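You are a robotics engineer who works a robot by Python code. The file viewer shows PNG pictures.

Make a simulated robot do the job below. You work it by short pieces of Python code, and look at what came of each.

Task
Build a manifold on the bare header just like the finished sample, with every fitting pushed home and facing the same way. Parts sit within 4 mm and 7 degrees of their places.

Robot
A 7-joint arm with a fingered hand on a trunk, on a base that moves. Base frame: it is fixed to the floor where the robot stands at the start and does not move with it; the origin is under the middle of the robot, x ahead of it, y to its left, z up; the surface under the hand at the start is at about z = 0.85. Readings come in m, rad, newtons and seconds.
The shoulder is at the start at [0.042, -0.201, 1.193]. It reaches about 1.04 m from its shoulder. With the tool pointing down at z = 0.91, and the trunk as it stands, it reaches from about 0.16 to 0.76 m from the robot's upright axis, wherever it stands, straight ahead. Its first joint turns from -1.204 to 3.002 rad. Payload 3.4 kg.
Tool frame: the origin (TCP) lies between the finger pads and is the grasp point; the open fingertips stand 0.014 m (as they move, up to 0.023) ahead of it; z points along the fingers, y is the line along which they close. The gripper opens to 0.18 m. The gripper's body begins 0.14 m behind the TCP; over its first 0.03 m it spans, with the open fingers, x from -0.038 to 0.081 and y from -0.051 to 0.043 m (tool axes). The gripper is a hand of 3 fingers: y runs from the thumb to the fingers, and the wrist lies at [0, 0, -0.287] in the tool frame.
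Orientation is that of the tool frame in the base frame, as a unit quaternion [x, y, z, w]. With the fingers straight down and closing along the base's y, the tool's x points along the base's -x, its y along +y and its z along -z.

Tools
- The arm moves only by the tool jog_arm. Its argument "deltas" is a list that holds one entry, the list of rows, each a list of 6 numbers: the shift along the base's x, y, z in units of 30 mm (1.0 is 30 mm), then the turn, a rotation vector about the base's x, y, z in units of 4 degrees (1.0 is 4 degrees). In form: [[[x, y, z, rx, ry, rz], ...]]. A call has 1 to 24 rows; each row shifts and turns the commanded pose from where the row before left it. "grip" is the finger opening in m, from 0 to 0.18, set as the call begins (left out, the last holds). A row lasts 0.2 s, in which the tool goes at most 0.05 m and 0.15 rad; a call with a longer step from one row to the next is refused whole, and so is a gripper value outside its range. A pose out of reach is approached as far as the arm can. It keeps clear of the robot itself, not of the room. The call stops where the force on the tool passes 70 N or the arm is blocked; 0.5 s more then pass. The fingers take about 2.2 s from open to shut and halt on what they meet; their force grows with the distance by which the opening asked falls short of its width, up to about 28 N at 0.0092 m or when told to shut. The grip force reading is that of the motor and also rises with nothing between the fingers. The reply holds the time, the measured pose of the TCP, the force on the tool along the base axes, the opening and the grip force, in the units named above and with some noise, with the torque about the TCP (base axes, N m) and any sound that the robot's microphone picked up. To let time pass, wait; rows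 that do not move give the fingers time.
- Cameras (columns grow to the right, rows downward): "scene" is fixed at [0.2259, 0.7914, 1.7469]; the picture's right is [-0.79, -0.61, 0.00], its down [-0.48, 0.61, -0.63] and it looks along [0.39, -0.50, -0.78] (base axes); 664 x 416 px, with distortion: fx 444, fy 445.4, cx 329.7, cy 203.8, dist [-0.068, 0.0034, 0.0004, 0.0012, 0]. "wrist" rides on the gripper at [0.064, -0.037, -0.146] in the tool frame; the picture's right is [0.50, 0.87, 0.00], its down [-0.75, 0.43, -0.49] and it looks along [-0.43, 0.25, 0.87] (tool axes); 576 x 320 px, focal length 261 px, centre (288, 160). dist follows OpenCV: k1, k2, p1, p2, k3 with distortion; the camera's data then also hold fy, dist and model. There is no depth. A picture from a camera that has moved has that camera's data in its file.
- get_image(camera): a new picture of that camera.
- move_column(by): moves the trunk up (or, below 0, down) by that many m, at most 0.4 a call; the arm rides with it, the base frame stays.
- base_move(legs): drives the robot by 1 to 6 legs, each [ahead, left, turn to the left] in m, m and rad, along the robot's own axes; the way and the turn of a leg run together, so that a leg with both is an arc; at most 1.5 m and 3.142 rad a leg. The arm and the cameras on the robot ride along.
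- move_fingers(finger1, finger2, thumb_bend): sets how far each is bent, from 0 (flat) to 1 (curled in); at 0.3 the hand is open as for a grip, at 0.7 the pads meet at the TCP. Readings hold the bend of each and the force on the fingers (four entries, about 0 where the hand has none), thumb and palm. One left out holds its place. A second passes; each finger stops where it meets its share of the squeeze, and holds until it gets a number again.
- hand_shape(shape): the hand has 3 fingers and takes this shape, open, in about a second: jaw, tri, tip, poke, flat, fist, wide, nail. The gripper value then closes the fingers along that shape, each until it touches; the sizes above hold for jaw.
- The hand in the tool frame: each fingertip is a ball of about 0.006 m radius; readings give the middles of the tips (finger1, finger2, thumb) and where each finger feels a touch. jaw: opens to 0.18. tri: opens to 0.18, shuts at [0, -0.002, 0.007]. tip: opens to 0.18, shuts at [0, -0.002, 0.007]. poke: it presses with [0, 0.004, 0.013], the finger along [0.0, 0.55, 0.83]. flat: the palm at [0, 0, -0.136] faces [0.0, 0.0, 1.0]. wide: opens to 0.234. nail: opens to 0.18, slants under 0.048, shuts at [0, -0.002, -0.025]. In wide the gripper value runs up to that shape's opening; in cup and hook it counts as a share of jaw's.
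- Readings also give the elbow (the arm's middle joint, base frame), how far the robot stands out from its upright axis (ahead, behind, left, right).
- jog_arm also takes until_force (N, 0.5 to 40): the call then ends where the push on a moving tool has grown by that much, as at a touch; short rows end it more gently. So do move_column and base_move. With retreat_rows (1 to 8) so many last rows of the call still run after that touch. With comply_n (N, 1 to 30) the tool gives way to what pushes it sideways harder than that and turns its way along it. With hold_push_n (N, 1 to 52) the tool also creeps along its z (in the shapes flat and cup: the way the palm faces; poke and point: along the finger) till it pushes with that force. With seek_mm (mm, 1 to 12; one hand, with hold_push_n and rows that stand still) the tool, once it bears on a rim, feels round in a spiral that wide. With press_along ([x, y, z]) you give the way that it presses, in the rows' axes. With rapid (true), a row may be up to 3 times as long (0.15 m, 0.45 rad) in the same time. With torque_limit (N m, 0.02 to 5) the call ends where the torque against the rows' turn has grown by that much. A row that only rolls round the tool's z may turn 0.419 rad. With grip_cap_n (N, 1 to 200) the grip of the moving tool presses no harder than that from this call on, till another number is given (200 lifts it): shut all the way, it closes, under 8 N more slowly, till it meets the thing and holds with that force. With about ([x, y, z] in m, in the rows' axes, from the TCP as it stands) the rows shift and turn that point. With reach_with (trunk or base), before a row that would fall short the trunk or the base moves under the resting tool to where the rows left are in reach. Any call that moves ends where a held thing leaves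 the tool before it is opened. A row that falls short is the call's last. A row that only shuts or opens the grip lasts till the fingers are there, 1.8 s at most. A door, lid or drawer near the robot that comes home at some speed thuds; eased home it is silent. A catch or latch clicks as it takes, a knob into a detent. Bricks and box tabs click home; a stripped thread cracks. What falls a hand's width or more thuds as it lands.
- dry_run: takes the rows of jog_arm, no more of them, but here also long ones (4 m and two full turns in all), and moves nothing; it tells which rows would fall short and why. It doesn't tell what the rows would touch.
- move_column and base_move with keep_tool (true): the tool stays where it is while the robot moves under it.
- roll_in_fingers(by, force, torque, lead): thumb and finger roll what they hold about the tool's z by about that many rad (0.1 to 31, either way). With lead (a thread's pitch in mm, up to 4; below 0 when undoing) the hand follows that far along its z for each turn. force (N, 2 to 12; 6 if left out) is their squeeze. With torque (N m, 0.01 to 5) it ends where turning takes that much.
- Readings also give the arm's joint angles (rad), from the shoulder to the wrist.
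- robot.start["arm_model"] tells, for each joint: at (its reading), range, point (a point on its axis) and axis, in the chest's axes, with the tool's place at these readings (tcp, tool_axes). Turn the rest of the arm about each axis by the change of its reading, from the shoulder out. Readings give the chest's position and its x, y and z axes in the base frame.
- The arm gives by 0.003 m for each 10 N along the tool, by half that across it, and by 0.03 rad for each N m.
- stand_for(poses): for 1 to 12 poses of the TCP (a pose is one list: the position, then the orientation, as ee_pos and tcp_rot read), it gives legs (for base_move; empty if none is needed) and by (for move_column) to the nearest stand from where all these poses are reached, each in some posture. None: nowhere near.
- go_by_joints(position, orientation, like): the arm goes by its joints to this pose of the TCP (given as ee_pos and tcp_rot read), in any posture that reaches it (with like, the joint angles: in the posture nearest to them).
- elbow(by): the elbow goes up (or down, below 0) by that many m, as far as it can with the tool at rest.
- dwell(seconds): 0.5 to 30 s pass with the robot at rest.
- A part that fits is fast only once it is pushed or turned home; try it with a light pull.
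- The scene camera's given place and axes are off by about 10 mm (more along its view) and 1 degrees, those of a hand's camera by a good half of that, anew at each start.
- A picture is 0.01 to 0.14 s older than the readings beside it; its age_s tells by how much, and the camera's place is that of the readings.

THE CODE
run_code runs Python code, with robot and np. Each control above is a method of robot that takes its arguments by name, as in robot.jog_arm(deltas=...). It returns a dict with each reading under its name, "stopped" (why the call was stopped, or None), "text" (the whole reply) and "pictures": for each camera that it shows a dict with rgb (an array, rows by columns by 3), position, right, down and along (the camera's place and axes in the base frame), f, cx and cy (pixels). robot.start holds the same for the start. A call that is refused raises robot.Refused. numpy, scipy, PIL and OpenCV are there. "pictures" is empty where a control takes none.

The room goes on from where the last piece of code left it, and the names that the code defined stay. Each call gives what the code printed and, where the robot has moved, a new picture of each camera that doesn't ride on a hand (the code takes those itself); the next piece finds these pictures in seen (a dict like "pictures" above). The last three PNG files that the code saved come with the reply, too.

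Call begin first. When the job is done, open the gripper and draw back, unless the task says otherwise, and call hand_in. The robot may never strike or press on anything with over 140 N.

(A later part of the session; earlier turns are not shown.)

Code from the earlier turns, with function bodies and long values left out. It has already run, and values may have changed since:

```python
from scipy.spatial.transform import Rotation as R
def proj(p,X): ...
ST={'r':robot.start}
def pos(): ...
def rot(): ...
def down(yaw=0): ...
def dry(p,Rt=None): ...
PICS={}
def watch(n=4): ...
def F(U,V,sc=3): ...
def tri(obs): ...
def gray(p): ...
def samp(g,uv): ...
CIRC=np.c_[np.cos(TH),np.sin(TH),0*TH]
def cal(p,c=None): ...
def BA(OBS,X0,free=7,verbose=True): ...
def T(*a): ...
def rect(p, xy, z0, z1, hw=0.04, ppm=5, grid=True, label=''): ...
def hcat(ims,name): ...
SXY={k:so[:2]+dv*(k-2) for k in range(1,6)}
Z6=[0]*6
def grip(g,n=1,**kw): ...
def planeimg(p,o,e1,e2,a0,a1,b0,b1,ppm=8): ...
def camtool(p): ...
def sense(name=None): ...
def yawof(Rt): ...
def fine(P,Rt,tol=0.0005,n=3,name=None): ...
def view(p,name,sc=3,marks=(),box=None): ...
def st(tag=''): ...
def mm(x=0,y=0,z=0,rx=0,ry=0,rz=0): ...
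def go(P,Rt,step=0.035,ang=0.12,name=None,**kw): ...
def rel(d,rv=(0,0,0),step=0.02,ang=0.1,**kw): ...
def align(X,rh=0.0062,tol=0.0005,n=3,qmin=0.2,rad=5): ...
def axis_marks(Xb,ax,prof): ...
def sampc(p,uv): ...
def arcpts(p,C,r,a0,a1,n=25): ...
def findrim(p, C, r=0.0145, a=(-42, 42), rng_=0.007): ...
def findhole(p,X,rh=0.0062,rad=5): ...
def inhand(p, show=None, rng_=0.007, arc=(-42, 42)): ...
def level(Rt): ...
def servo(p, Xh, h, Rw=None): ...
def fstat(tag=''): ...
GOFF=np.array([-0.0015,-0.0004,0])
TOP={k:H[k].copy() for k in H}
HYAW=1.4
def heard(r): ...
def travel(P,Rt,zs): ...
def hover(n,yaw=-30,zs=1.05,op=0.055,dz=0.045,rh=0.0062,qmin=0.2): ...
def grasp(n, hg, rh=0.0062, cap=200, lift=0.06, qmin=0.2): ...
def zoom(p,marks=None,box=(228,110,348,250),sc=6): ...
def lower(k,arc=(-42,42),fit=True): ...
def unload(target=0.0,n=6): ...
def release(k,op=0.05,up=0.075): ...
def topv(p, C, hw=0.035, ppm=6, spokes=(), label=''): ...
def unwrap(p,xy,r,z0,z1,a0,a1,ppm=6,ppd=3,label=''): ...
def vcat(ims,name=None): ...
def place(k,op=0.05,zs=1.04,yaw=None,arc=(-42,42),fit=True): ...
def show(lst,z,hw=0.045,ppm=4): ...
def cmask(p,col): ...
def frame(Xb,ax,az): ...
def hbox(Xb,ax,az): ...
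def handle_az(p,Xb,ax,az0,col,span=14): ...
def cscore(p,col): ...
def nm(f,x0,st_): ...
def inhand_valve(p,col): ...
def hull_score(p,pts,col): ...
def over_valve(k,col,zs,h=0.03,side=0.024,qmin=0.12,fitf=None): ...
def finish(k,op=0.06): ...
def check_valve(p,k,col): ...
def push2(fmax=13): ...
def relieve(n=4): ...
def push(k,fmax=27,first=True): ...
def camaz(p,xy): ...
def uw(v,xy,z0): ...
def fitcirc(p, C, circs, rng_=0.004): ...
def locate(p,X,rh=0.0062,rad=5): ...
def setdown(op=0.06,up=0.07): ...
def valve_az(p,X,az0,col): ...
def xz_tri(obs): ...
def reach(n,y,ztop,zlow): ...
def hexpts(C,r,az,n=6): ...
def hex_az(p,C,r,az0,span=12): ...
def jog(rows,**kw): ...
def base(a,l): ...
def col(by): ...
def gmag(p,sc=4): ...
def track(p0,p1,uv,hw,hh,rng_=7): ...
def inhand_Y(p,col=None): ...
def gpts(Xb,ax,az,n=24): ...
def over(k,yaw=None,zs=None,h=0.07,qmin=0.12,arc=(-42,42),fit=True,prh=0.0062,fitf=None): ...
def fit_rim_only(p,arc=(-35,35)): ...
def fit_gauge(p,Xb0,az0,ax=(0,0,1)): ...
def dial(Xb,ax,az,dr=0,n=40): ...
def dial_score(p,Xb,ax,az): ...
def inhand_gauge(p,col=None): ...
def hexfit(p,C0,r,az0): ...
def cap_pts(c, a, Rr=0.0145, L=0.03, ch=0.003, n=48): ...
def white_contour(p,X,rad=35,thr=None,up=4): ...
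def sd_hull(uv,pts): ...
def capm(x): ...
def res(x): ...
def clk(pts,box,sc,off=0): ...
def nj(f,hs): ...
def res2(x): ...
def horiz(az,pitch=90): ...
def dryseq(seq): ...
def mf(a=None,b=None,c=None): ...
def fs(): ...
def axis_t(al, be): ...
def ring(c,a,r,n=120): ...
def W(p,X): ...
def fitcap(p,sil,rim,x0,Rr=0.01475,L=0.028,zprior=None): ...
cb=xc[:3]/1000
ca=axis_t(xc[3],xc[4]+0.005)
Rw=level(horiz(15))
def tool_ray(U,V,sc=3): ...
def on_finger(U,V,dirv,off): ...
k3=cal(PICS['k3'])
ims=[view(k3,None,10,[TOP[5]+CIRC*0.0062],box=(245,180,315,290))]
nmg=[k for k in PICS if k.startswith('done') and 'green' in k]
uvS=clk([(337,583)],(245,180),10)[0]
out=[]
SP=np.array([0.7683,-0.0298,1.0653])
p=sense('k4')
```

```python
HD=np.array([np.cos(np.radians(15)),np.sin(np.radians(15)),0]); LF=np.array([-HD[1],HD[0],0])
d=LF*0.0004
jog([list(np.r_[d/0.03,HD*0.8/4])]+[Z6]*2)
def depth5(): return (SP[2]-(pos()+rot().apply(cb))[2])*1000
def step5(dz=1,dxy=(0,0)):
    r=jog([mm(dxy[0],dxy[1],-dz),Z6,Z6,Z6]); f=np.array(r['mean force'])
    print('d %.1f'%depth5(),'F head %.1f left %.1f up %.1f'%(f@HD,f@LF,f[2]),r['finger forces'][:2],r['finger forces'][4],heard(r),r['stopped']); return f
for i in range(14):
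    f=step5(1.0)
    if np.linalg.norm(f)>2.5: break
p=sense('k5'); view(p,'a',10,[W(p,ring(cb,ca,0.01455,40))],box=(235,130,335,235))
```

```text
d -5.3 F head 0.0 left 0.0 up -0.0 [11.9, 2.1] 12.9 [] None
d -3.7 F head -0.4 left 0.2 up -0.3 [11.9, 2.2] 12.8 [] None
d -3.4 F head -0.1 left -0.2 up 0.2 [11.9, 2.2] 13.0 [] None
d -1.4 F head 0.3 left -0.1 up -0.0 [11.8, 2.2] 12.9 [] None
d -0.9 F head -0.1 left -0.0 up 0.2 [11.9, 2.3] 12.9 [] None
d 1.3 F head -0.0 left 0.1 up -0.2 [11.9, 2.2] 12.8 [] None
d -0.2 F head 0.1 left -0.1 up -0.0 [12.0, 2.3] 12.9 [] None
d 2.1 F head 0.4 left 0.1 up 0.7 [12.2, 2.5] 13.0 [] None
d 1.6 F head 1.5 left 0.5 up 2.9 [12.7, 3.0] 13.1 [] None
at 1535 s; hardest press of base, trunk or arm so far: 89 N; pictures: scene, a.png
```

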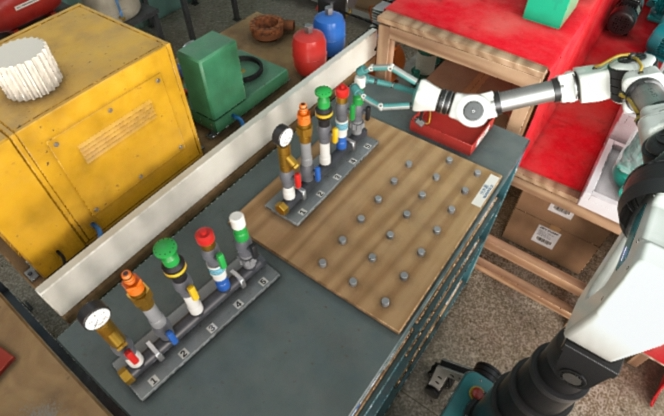

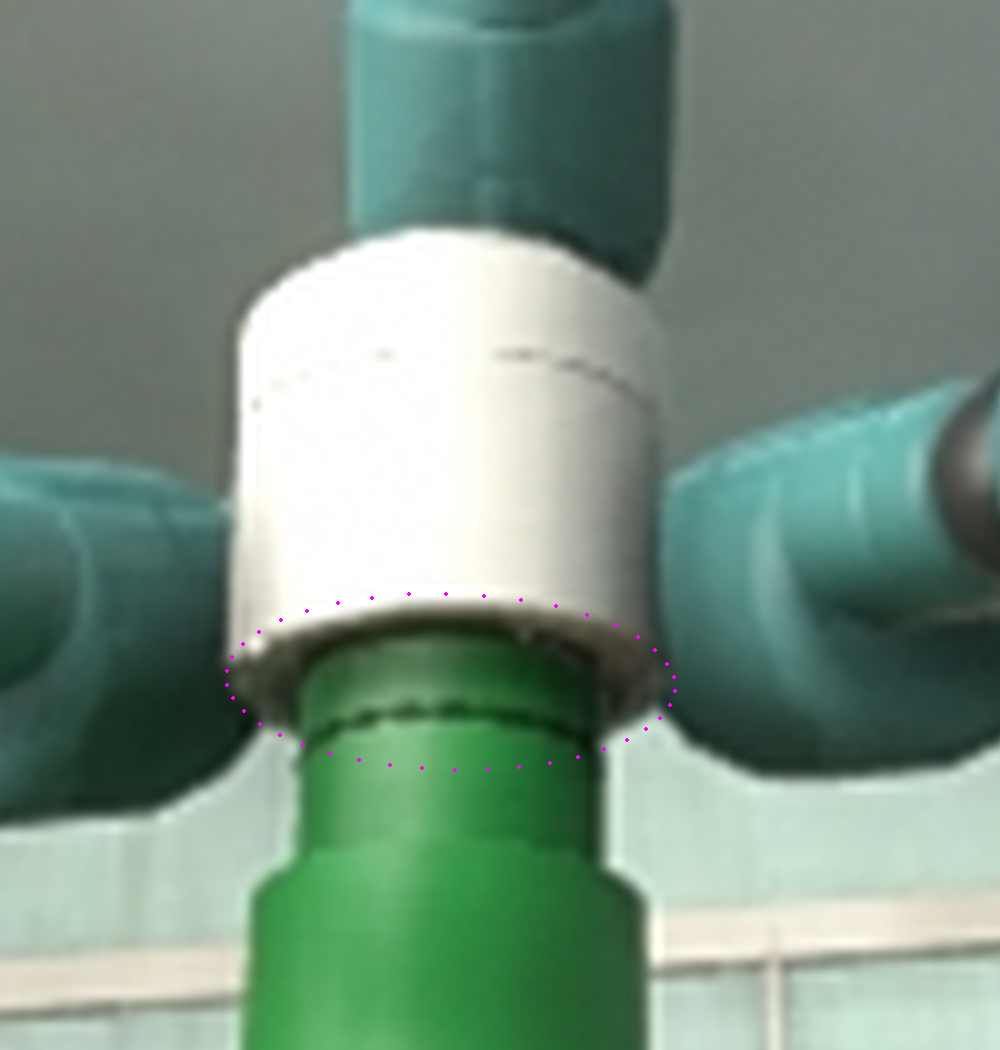

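```python
f=step5(0,(HD*1.0+LF*0.2)[:2])
for i in range(6):
    dxy=np.clip(f[:2]*0.5,-0.8,0.8) if np.linalg.norm(f[:2])>0.7 else (0,0)
    f=step5(0.8,dxy)
    if np.linalg.norm(f)>4.5: break
p=sense('k6'); view(p,'a',10,[W(p,ring(cb,ca,0.01455,40))],box=(235,130,335,235))
```

```text
d 2.6 F head 1.0 left 0.2 up 2.0 [12.3, 2.8] 13.4 [] None
d 3.0 F head 0.8 left -0.1 up 2.7 [12.5, 3.1] 13.4 [] None
d 4.1 F head 0.8 left -0.4 up 2.4 [12.3, 2.6] 13.5 [] None
d 4.4 F head 0.6 left -0.1 up 2.3 [12.3, 2.5] 13.4 [] None
d 6.2 F head 0.7 left 0.1 up 3.1 [12.3, 2.8] 13.4 [] None
d 6.2 F head 0.6 left -0.0 up 3.4 [12.2, 2.7] 13.5 [] None
d 6.6 F head 0.7 left 0.1 up 3.6 [12.4, 2.9] 13.6 [] None
at 1541 s; hardest press of base, trunk or arm so far: 89 N; pictures: scene, a.png
```

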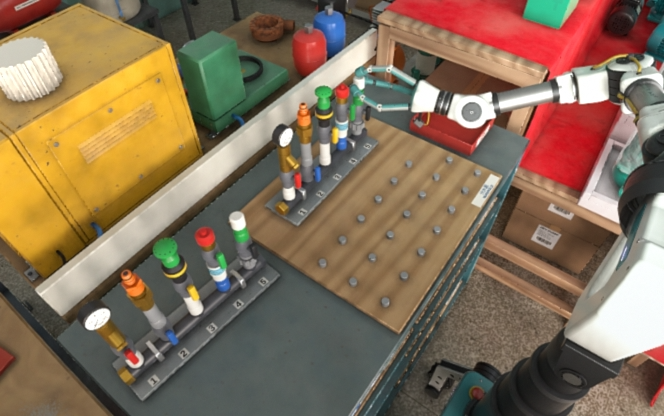

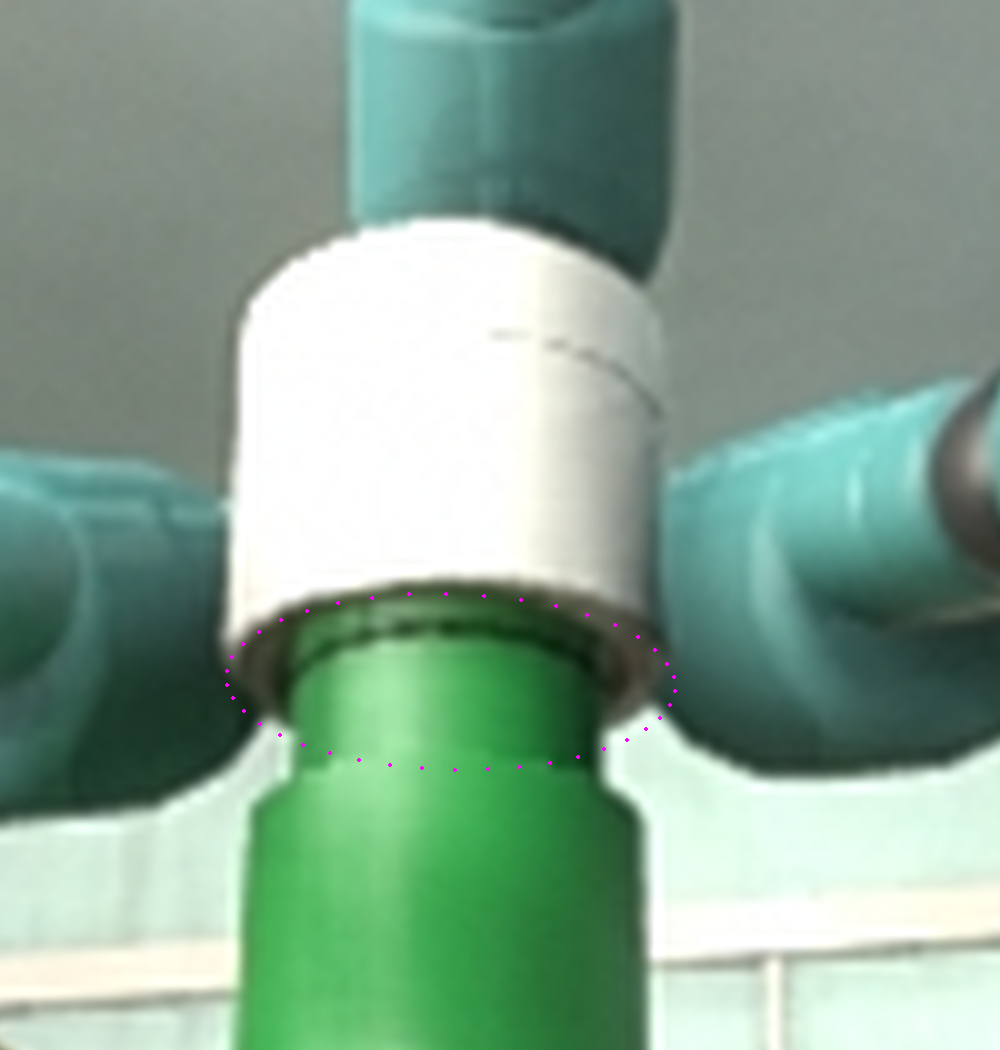

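```python
snapped=False; after=0
for i in range(16):
    dxy=np.clip(f[:2]*0.35,-0.6,0.6) if np.linalg.norm(f[:2])>0.9 else (0,0)
    f=step5(1.0,dxy); snapped|=any('snap' in h for h in heard(ST['r']))
    if snapped:
        after+=1
        if after>=2 and f[2]>7: break
    if f[2]>11 or np.linalg.norm(f[:2])>4: break
p=sense('k7'); view(p,'a',10,[W(p,ring(cb,ca,0.01455,40))],box=(235,130,335,235)); view(p,'b',3); print(snapped)
```

```text
d 8.4 F head 0.4 left -0.4 up 4.6 [12.2, 3.0] 13.7 [] None
d 8.8 F head 0.3 left -0.5 up 4.9 [12.1, 3.0] 13.6 [] None
d 6.9 F head 0.7 left -0.3 up 5.5 [12.1, 3.2] 13.5 [] None
d 8.8 F head 0.4 left -0.5 up 6.3 [12.0, 3.2] 13.5 [] None
d 10.7 F head 0.8 left -1.0 up 4.7 [12.0, 2.9] 13.7 [] None
d 10.9 F head 0.3 left -0.4 up 5.8 [12.1, 3.1] 13.6 [] None
d 11.5 F head 0.4 left -0.5 up 6.6 [12.1, 3.3] 13.5 [] None
d 12.9 F head 0.7 left 1.0 up 7.8 [12.1, 7.1] 8.7 [] None
d 13.1 F head 0.9 left 0.4 up 8.1 [12.2, 7.3] 9.0 [] None
d 13.3 F head 0.5 left 0.2 up 10.0 [12.0, 7.9] 9.3 [] None
d 13.9 F head 0.8 left 0.3 up 9.7 [12.7, 7.6] 12.1 [] None
d 14.0 F head 0.9 left -0.2 up 9.7 [12.7, 7.7] 12.0 [] None
d 14.3 F head 0.4 left -0.1 up 10.8 [12.6, 7.9] 12.1 [] None
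d 14.4 F head 1.1 left -0.3 up 11.2 [12.6, 7.9] 12.2 [] None
False
at 1555 s; hardest press of base, trunk or arm so far: 89 N; pictures: scene, a.png, b.png
```

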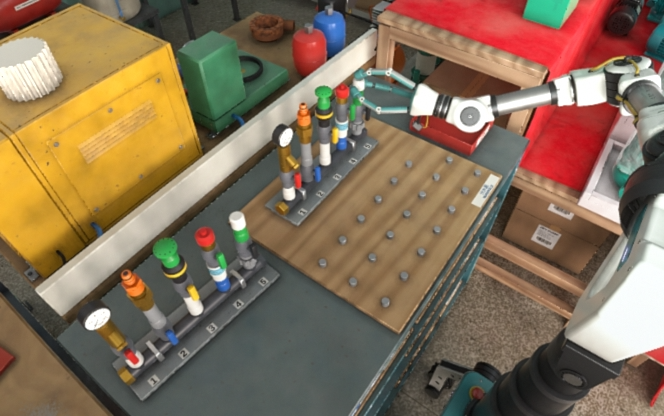

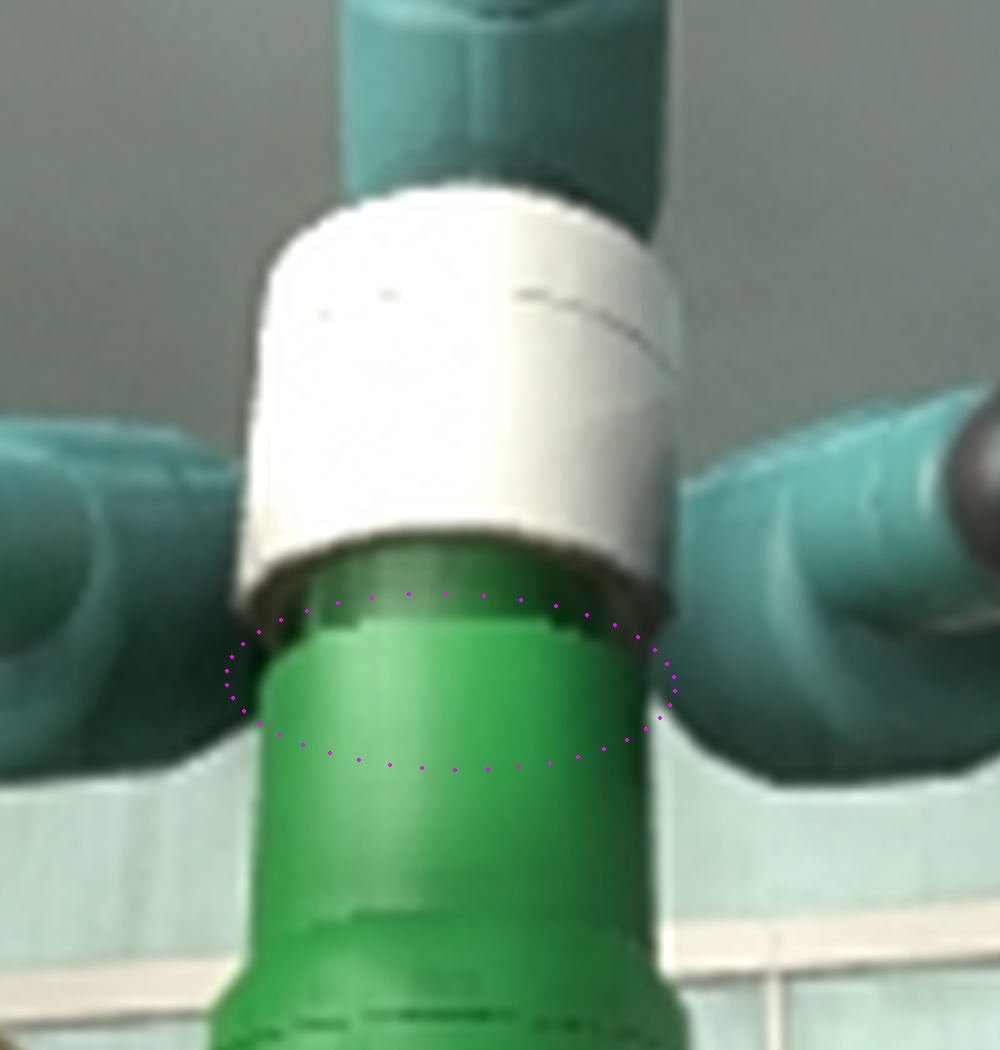

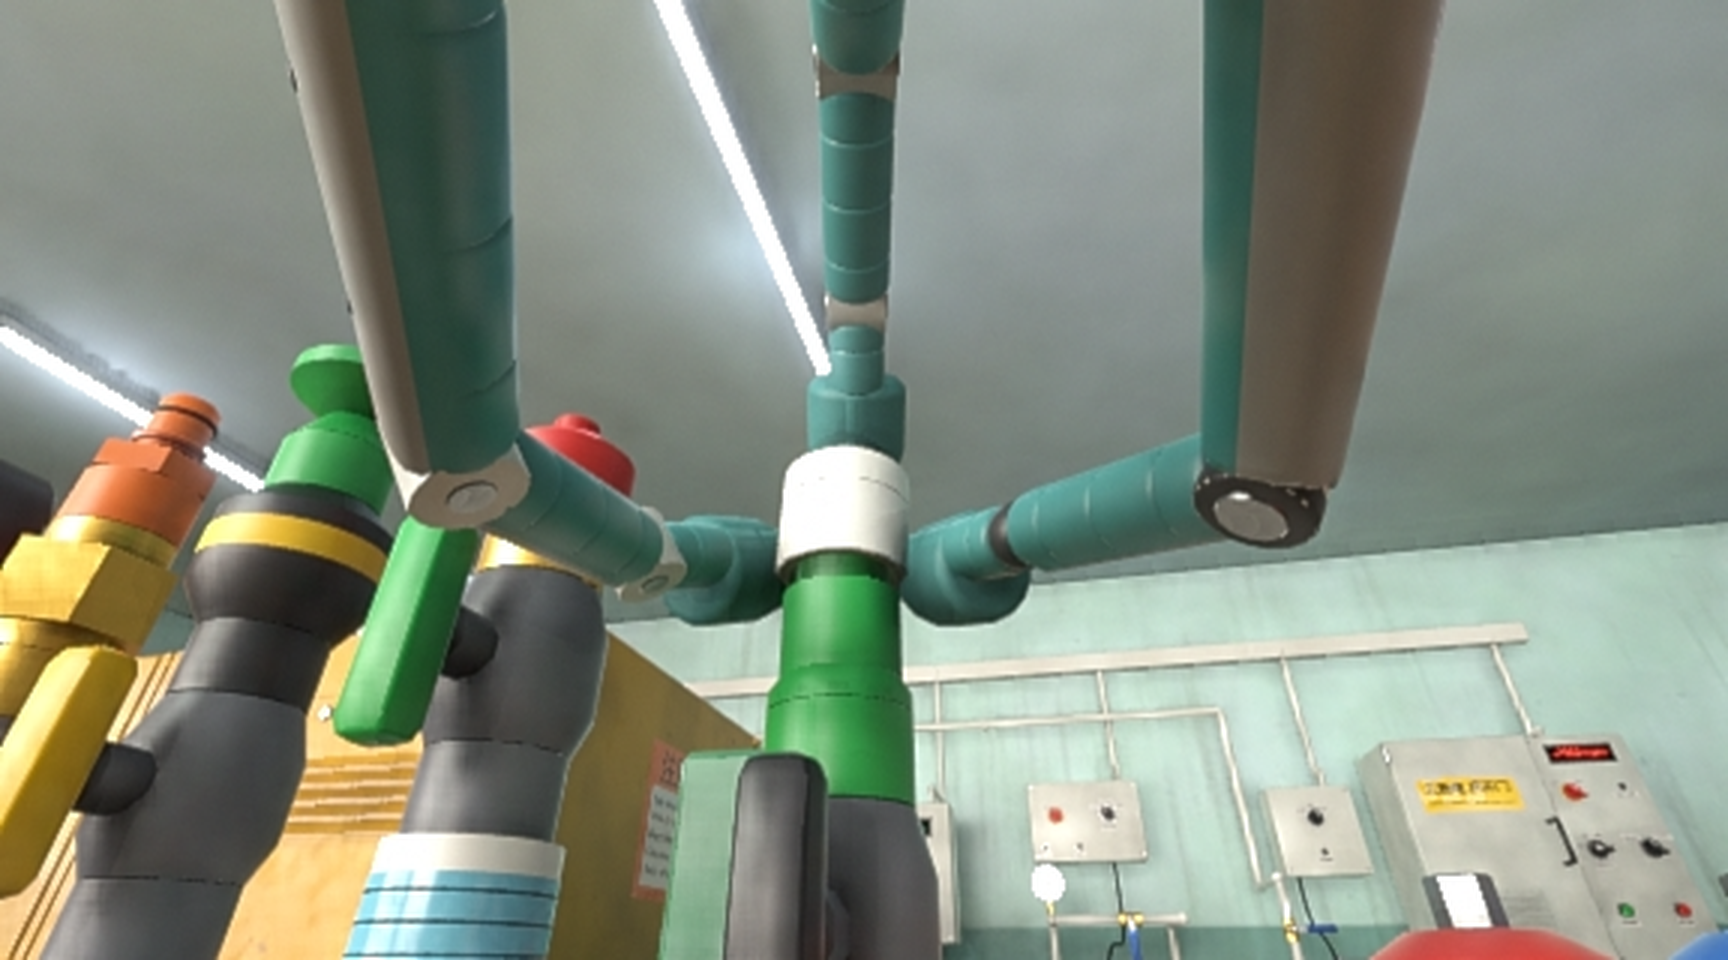

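```python
for i in range(12):
    f=step5(-1.0 if f[2]>3 else -0.5)
    if f[2]<1.0: break
mf(0.595,0.62,0.595); jog([Z6]*3); fs()
i1=view(sense('k8'),None,6,box=(225,110,345,235))
rel([0,0,0.006],step=0.003,until_force=3)
rel(-HD*0.06,step=0.008,until_force=3); fs()
p=sense('k9'); i2=view(p,None,6,box=(225,130,345,255)); hcat([i1,i2],'a.png')
```

```text
d 14.4 F head 1.0 left -0.4 up 11.3 [12.7, 7.9] 12.2 [] None
d 14.3 F head 0.4 left -0.4 up 10.2 [12.6, 7.5] 12.2 [] None
d 14.1 F head 0.6 left -0.2 up 9.2 [12.5, 7.2] 11.9 [] None
d 13.9 F head 0.2 left -0.2 up 7.7 [12.2, 7.1] 11.8 [] None
d 13.6 F head 1.0 left 0.1 up 6.4 [12.1, 6.7] 11.5 [] None
d 13.6 F head 0.8 left -0.2 up 6.1 [12.1, 6.7] 11.6 [] None
d 13.8 F head 1.3 left 0.5 up 5.1 [12.1, 6.3] 11.2 [] None
d 12.4 F head 1.3 left 0.1 up 3.2 [12.0, 6.1] 11.0 [] None
d 11.8 F head 1.0 left 1.2 up 1.6 [12.1, 6.1] 10.0 [] None
d 11.7 F head 1.0 left 1.5 up 1.6 [12.1, 6.0] 9.9 [] None
d 11.4 F head 0.8 left 1.5 up 0.6 [11.9, 5.9] 10.0 [] None
(0.595, 0.62, 0.595) rho [31.8, 24.1, 30.9] F [0.1, 0.0, 0.1, 0.0, 0.0, 0.0] None None
  rho [31.8, 24.1, 31.5] F [0.1, 0.0, 0.1, 0.1, 0.1, 0.0] None [-0.17, 0.19, 0.16] None
  rho [31.8, 24.1, 31.5] F [0.0, 0.0, 0.1, 0.1, 0.0, 0.0] None None None
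at 1571 s; hardest press of base, trunk or arm so far: 89 N; pictures: scene, a.png
```

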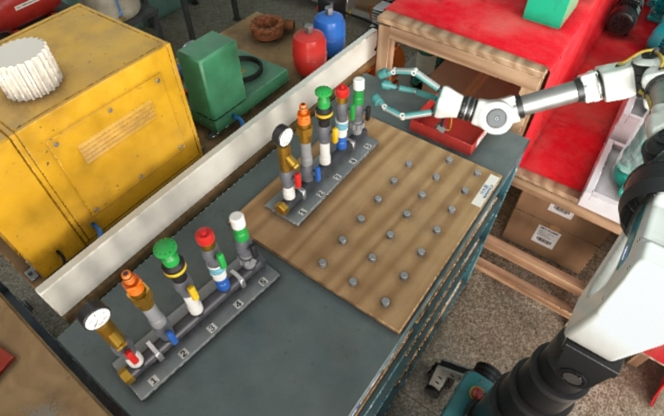

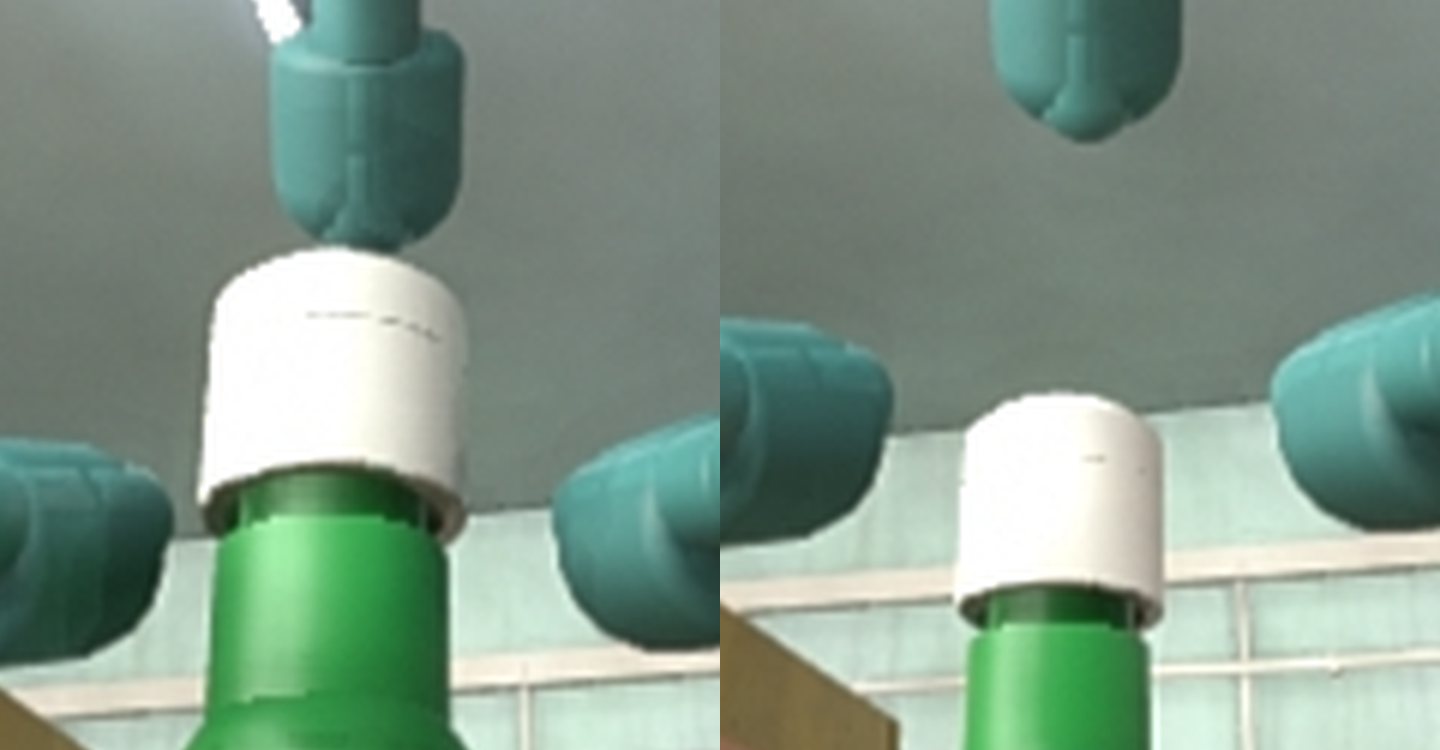

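```python
p=go([0.705,-0.05,1.17],Rw,step=0.02)
p=go([0.72,-0.04,1.18],horiz(15,72),step=0.02,ang=0.08); print(ST['r']['elbow'],ST['r']['joint angles'])
p=go([0.70,-0.04,1.18],horiz(15,45),step=0.02,ang=0.08); print(ST['r']['elbow'],ST['r']['joint angles'])
p=go([0.70,-0.03,1.18],down(-15),step=0.02,ang=0.1); print(ST['r']['elbow'],ST['r']['joint angles'])
grip(0.05); print(ST['r']['opening'],ST['r']['bend'])
CT=np.array([SP[0],SP[1],1.0823])
print(dry(np.r_[SP[:2],1.07],down(-15)).split('\n')[0])
p=go(np.r_[SP[:2],1.17],down(-15)); p=go(np.r_[(SP-down(-15).apply(GOFF))[:2],1.115],down(-15),step=0.012,name='k10'); print(GOFF)
view(p,'a',8,[W(p,ring(np.zeros(3),np.array([0,0,1.]),0.001,8)),CT+CIRC*0.0118,CT-[0,0,0.028]+CIRC*0.01455],box=(215,110,360,250))
```

```text
[0.1589, -0.3171, 1.2446] [1.398, 1.44, -1.489, 2.239, 0.374, -0.579, 0.164]
[0.2192, -0.2978, 1.282] [1.73, 1.271, -1.438, 2.161, 1.257, -1.143, -0.342]
[0.3747, -0.1681, 1.3641] [1.927, 0.716, -1.532, 1.393, 1.763, -1.862, -0.597]
0.0493 [0.59, 0.59, 0.59]
every row is in reach
[-0.0015 -0.0004  0.    ]
at 1590 s; hardest press of base, trunk or arm so far: 89 N; pictures: scene, a.png
```

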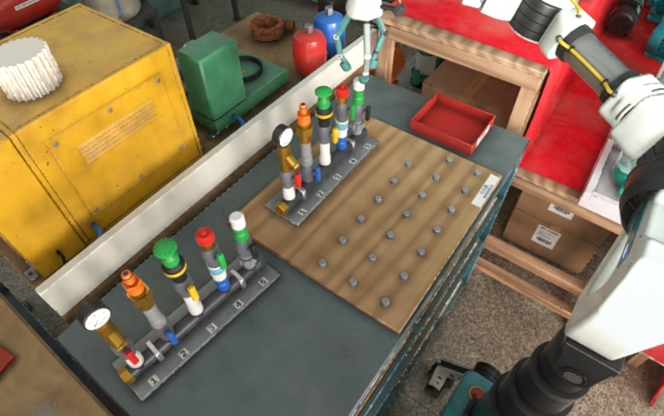

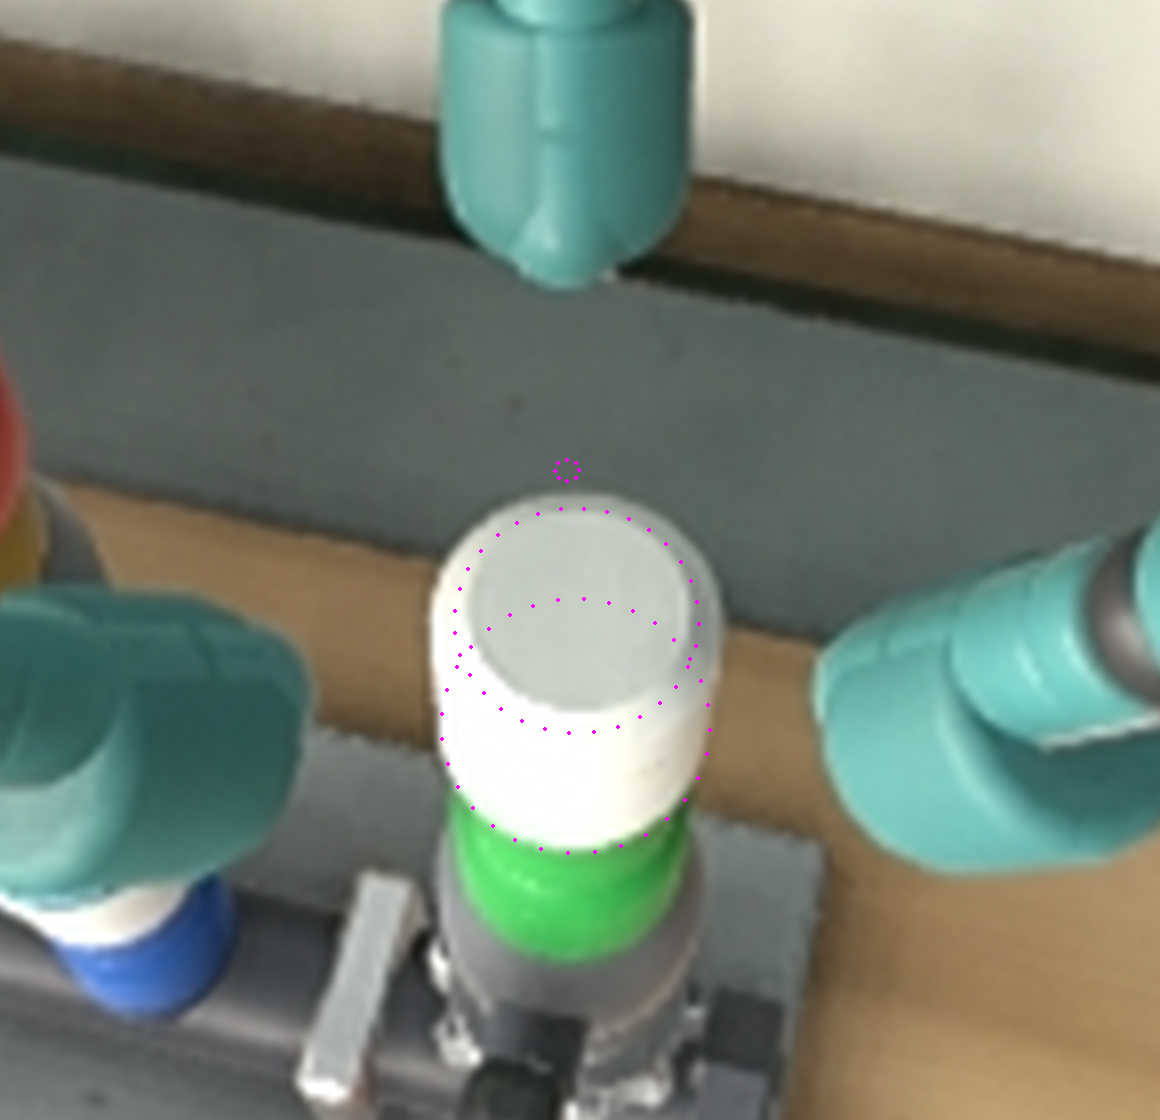

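```python
p=sense(); d=np.r_[SP[:2]+[0.0005,0],1.078]-down(-15).apply(GOFF)-p['tcp']; print(d)
r=rel(d,step=0.008,until_force=3); print(r['stopped'])
r=grip(0.0,1,grip_cap_n=200); r=jog([Z6]*4); fs(); print(r['opening'],pos().round(4))
f=np.array(r['mean force'])
for i in range(3):
    if np.linalg.norm(f[:2])<1.0: break
    dd=np.clip(f[:2]*0.2,-1,1); f=np.array(jog([mm(dd[0],dd[1],0),Z6,Z6,Z6])['mean force']); print(f)
i1=view(sense('k11'),None,6,box=(228,100,348,230))
z0=pos()[2]; snapped=False; after=0
for i in range(16):
    dd=np.clip(f[:2]*0.2,-0.7,0.7) if np.linalg.norm(f[:2])>1.5 else np.zeros(2)
    r=jog([mm(dd[0],dd[1],-1),mm(0,0,-0.5),Z6,Z6,Z6]); f=np.array(r['mean force']); snapped|=any('snap' in h for h in heard(r))
    print('d %.1f'%((z0-pos()[2])*1000),f,heard(r))
    if snapped:
        after+=1
        if after>=2 and f[2]>12: break
    if f[2]>25 or np.linalg.norm(f[:2])>8: break
i2=view(sense('k12'),None,6,box=(228,100,348,230)); hcat([i1,i2],'a.png'); print(snapped)
```

```text
[ 0.0010285   0.00029647 -0.03805502]
None
  rho [15.7, 19.9, 16.4] F [18.4, 19.4, 0.0, 0.1, 19.2, 0.0] [[0.0111, 0.0071, 0.0074], [-0.0142, 0.0089, 0.007], [-0.0001, -0.0129, 0.0066]] [0.62, 0.82, 0.04] None
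0.0239 [ 0.7674 -0.0296  1.0755]
[0.11 0.94 0.2 ]
d 0.1 [ 0.69  1.29 -0.03] []
d 0.3 [0.33 0.73 0.68] []
d -0.4 [0.39 0.94 4.07] []
d -0.3 [-0.18  0.36  6.59] []
d -0.1 [0.57 0.94 8.05] []
d 0.0 [0.3  1.71 9.73] []
d 0.1 [ 0.    0.38 11.38] []
d 0.6 [ 0.6   0.51 14.07] []
d 2.8 [-0.51  0.41 15.75] []
d 5.5 [ 0.05  0.26 12.14] ['heard: snap']
d 5.7 [ 0.7   0.33 14.17] []
True
at 1613 s; hardest press of base, trunk or arm so far: 89 N; pictures: scene, a.png
```

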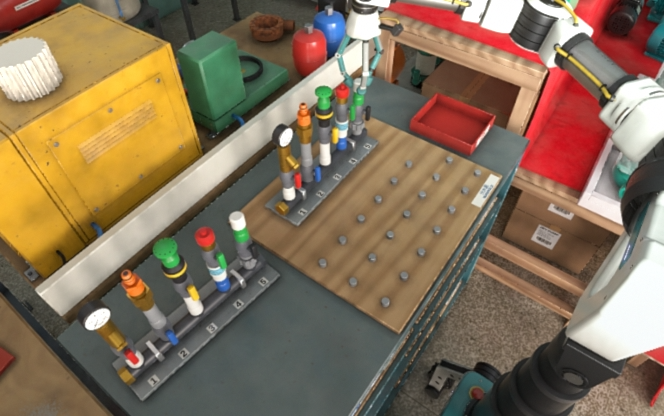

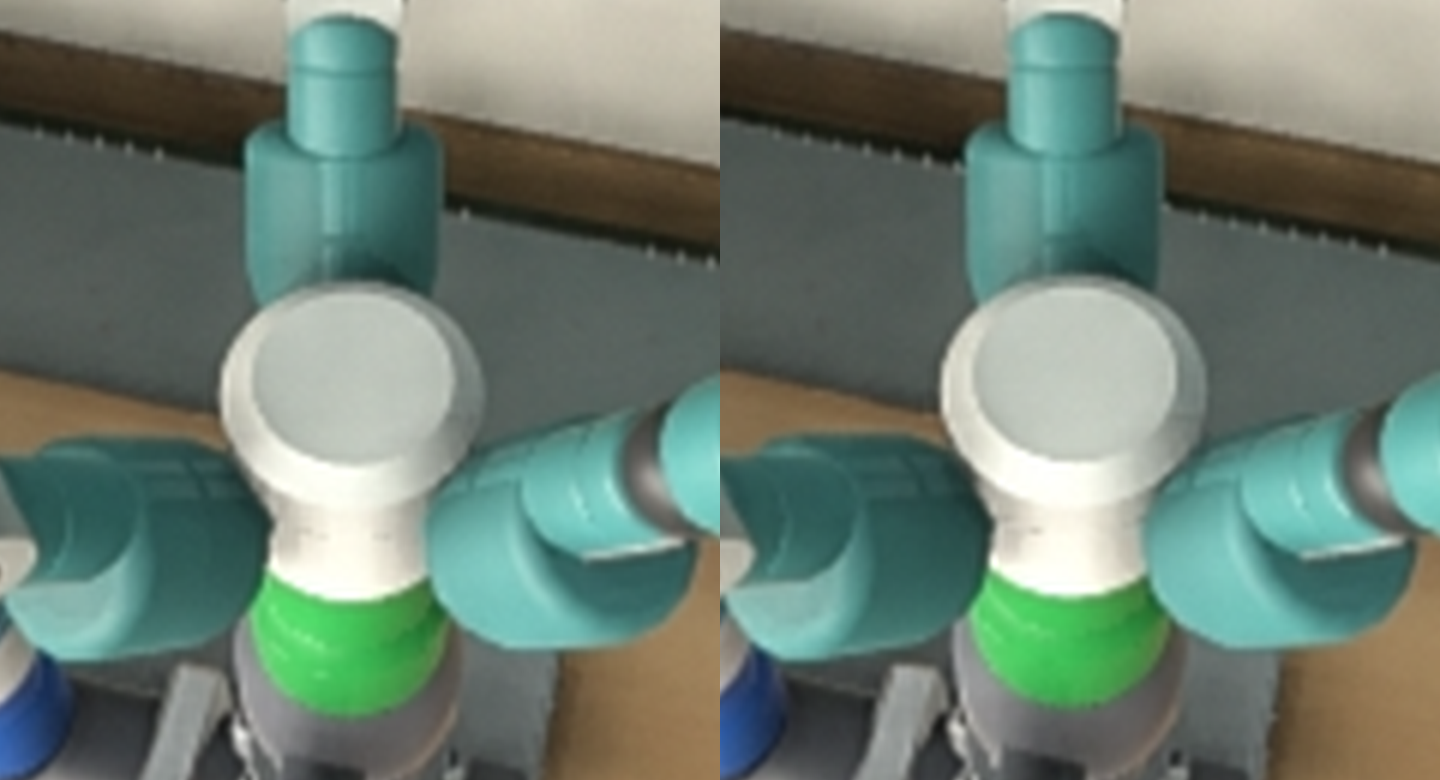

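```python
p=release(5,op=0.055,up=0.11)
view(p,'a',3)
print(SXY, TOP, HYAW)
for k in ['s1','s2','s3']:
    q=cal(PICS[k]); print(k,q['position'].round(3),np.round(q['along'],2),q['tcp'].round(3))
```

```text
pull [0.09, 0.74, -2.6] rise 0.5 []
{1: array([0.73170728, 0.77008374]), 2: array([0.72609036, 0.69538816]), 3: array([0.72047344, 0.62069259]), 4: array([0.71485652, 0.54599701]), 5: array([0.7092396 , 0.47130144])} {1: array([0.76203944, 0.27031128, 1.1       ]), 2: array([0.76385799, 0.19633333, 1.13594388]), 3: array([0.76637654, 0.12105538, 1.13444388]), 4: array([0.76749509, 0.04537743, 1.10344388]), 5: array([ 0.76931364, -0.02960052,  1.07444388])} 1.4
s1 [0.37  0.628 1.173] [ 0.86 -0.   -0.51] [0.515 0.63  1.082]
s2 [0.382 0.717 1.122] [ 0.96 -0.   -0.28] [0.544 0.718 1.067]
s3 [0.381 0.549 1.123] [ 0.96 -0.01 -0.29] [0.544 0.548 1.068]
at 1638 s; hardest press of base, trunk or arm so far: 89 N; pictures: scene, a.png
```

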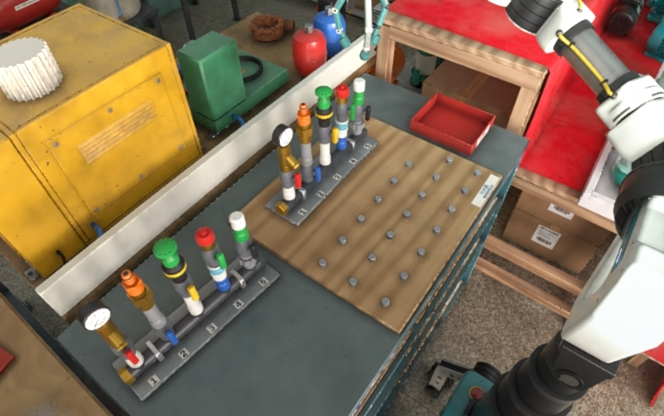

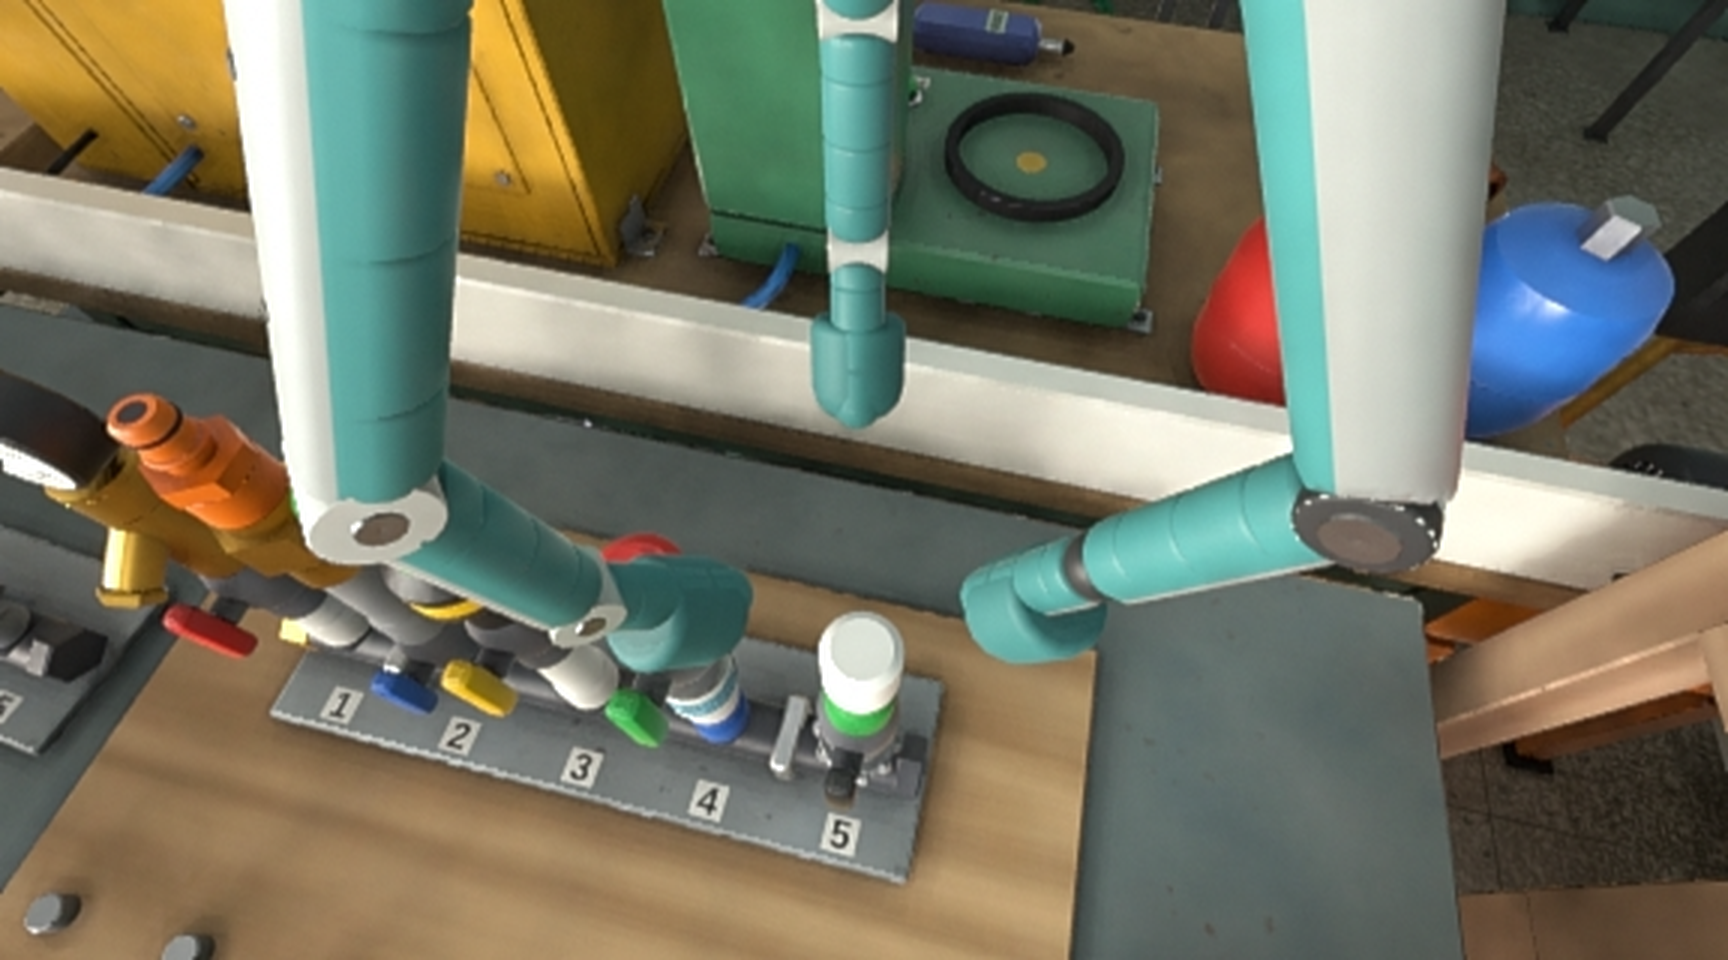

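```python
RS=R.from_euler('z',5.7,degrees=True); cS=np.array([*SXY[3],0]); cB=np.array([0.7657,0.1207,0.012])
def s2b(X): return cB+RS.apply(np.array(X)-cS)
BXY={k:s2b([*SXY[k],0])[:2] for k in SXY}; print(BXY)
p=go([0.60,0.0,1.2],down(-30)); grip(0.17)
for k in ['s3','s1','s2']:
    q=cal(PICS[k]); P=s2b(q['tcp']); Rt=RS*q['tcprot']; print(k,P.round(3),dry(P,Rt))
```

```text
{1: array([0.76204081, 0.27046824]), 2: array([0.7638704 , 0.19558412]), 3: array([0.7657, 0.1207]), 4: array([0.7675296 , 0.04581588]), 5: array([ 0.76935919, -0.02906824])}
s3 [0.598 0.03  1.08 ] would fall short: row 3 (row 3: joint 4 at its end (1 is at the shoulder); short by 0.017 m and 0.105 rad; another posture of the arm reaches the last pose; with reach_with the robot looks for a place from which the rows are in reach)
fingertips at the last pose, as now bent (base frame): [[0.563, 0.105, 1.042], [0.668, 0.037, 1.139], [0.578, -0.052, 1.043]]
s1 [0.561 0.109 1.094] every row is in reach
fingertips at the last pose, as now bent (base frame): [[0.517, 0.183, 1.063], [0.643, 0.119, 1.134], [0.534, 0.025, 1.065]]
s2 [0.58  0.2   1.079] would fall short: row 3 (row 3: joint 4, 6 at its end (1 is at the shoulder); short by 0.018 m and 0.07 rad; another posture of the arm reaches the last pose; with reach_with the robot looks for a place from which the rows are in reach)
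fingertips at the last pose, as now bent (base frame): [[0.545, 0.275, 1.041], [0.65, 0.208, 1.138], [0.561, 0.118, 1.042]]
at 1642 s; hardest press of base, trunk or arm so far: 89 N; pictures: scene
```

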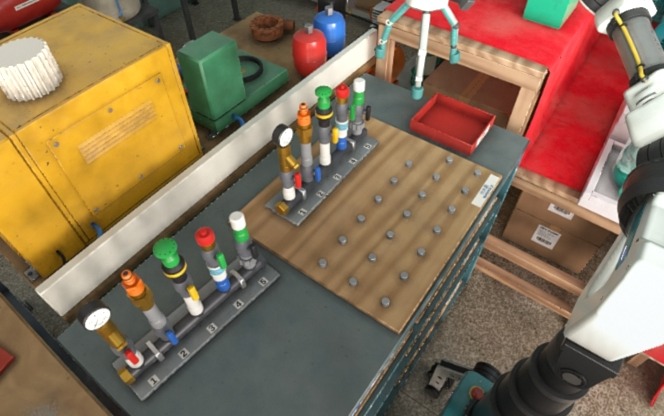

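```python
base(-0.055,-0.15)
for k in ['s3','s1','s2']:
    q=cal(PICS[k]); P=s2b(q['tcp']); Rt=RS*q['tcprot']; d=dry(P,Rt).split('\n')[0]; print(k,P.round(3),d)
    if d.startswith('every'):
        p=go(P,Rt,step=0.025,ang=0.1); p=fine(P,Rt,tol=0.001,name='b'+k); print(ST['r']['elbow'],(p['tcp']-P).round(4))
for k,n in [('s2','a.png'),('s3','b.png')]:
    if 'b'+k in PICS: vcat([view(cal(PICS[k]),None,3),view(cal(PICS['b'+k]),None,3)],n)
```

```text
base [-0.003, 0.1116, -0.004] None
2
s3 [0.598 0.03  1.08 ] every row is in reach
[0.3098, -0.3397, 1.3183] [-0.0006  0.0001 -0.0004]
s1 [0.561 0.109 1.094] every row is in reach
[0.3519, -0.2613, 1.3624] [-0.0001  0.0001  0.0006]
s2 [0.58  0.2   1.079] every row is in reach
[0.3921, -0.1791, 1.3381] [0.0002 0.0003 0.0005]
at 1660 s; hardest press of base, trunk or arm so far: 89 N; pictures: scene, a.png, b.png
```

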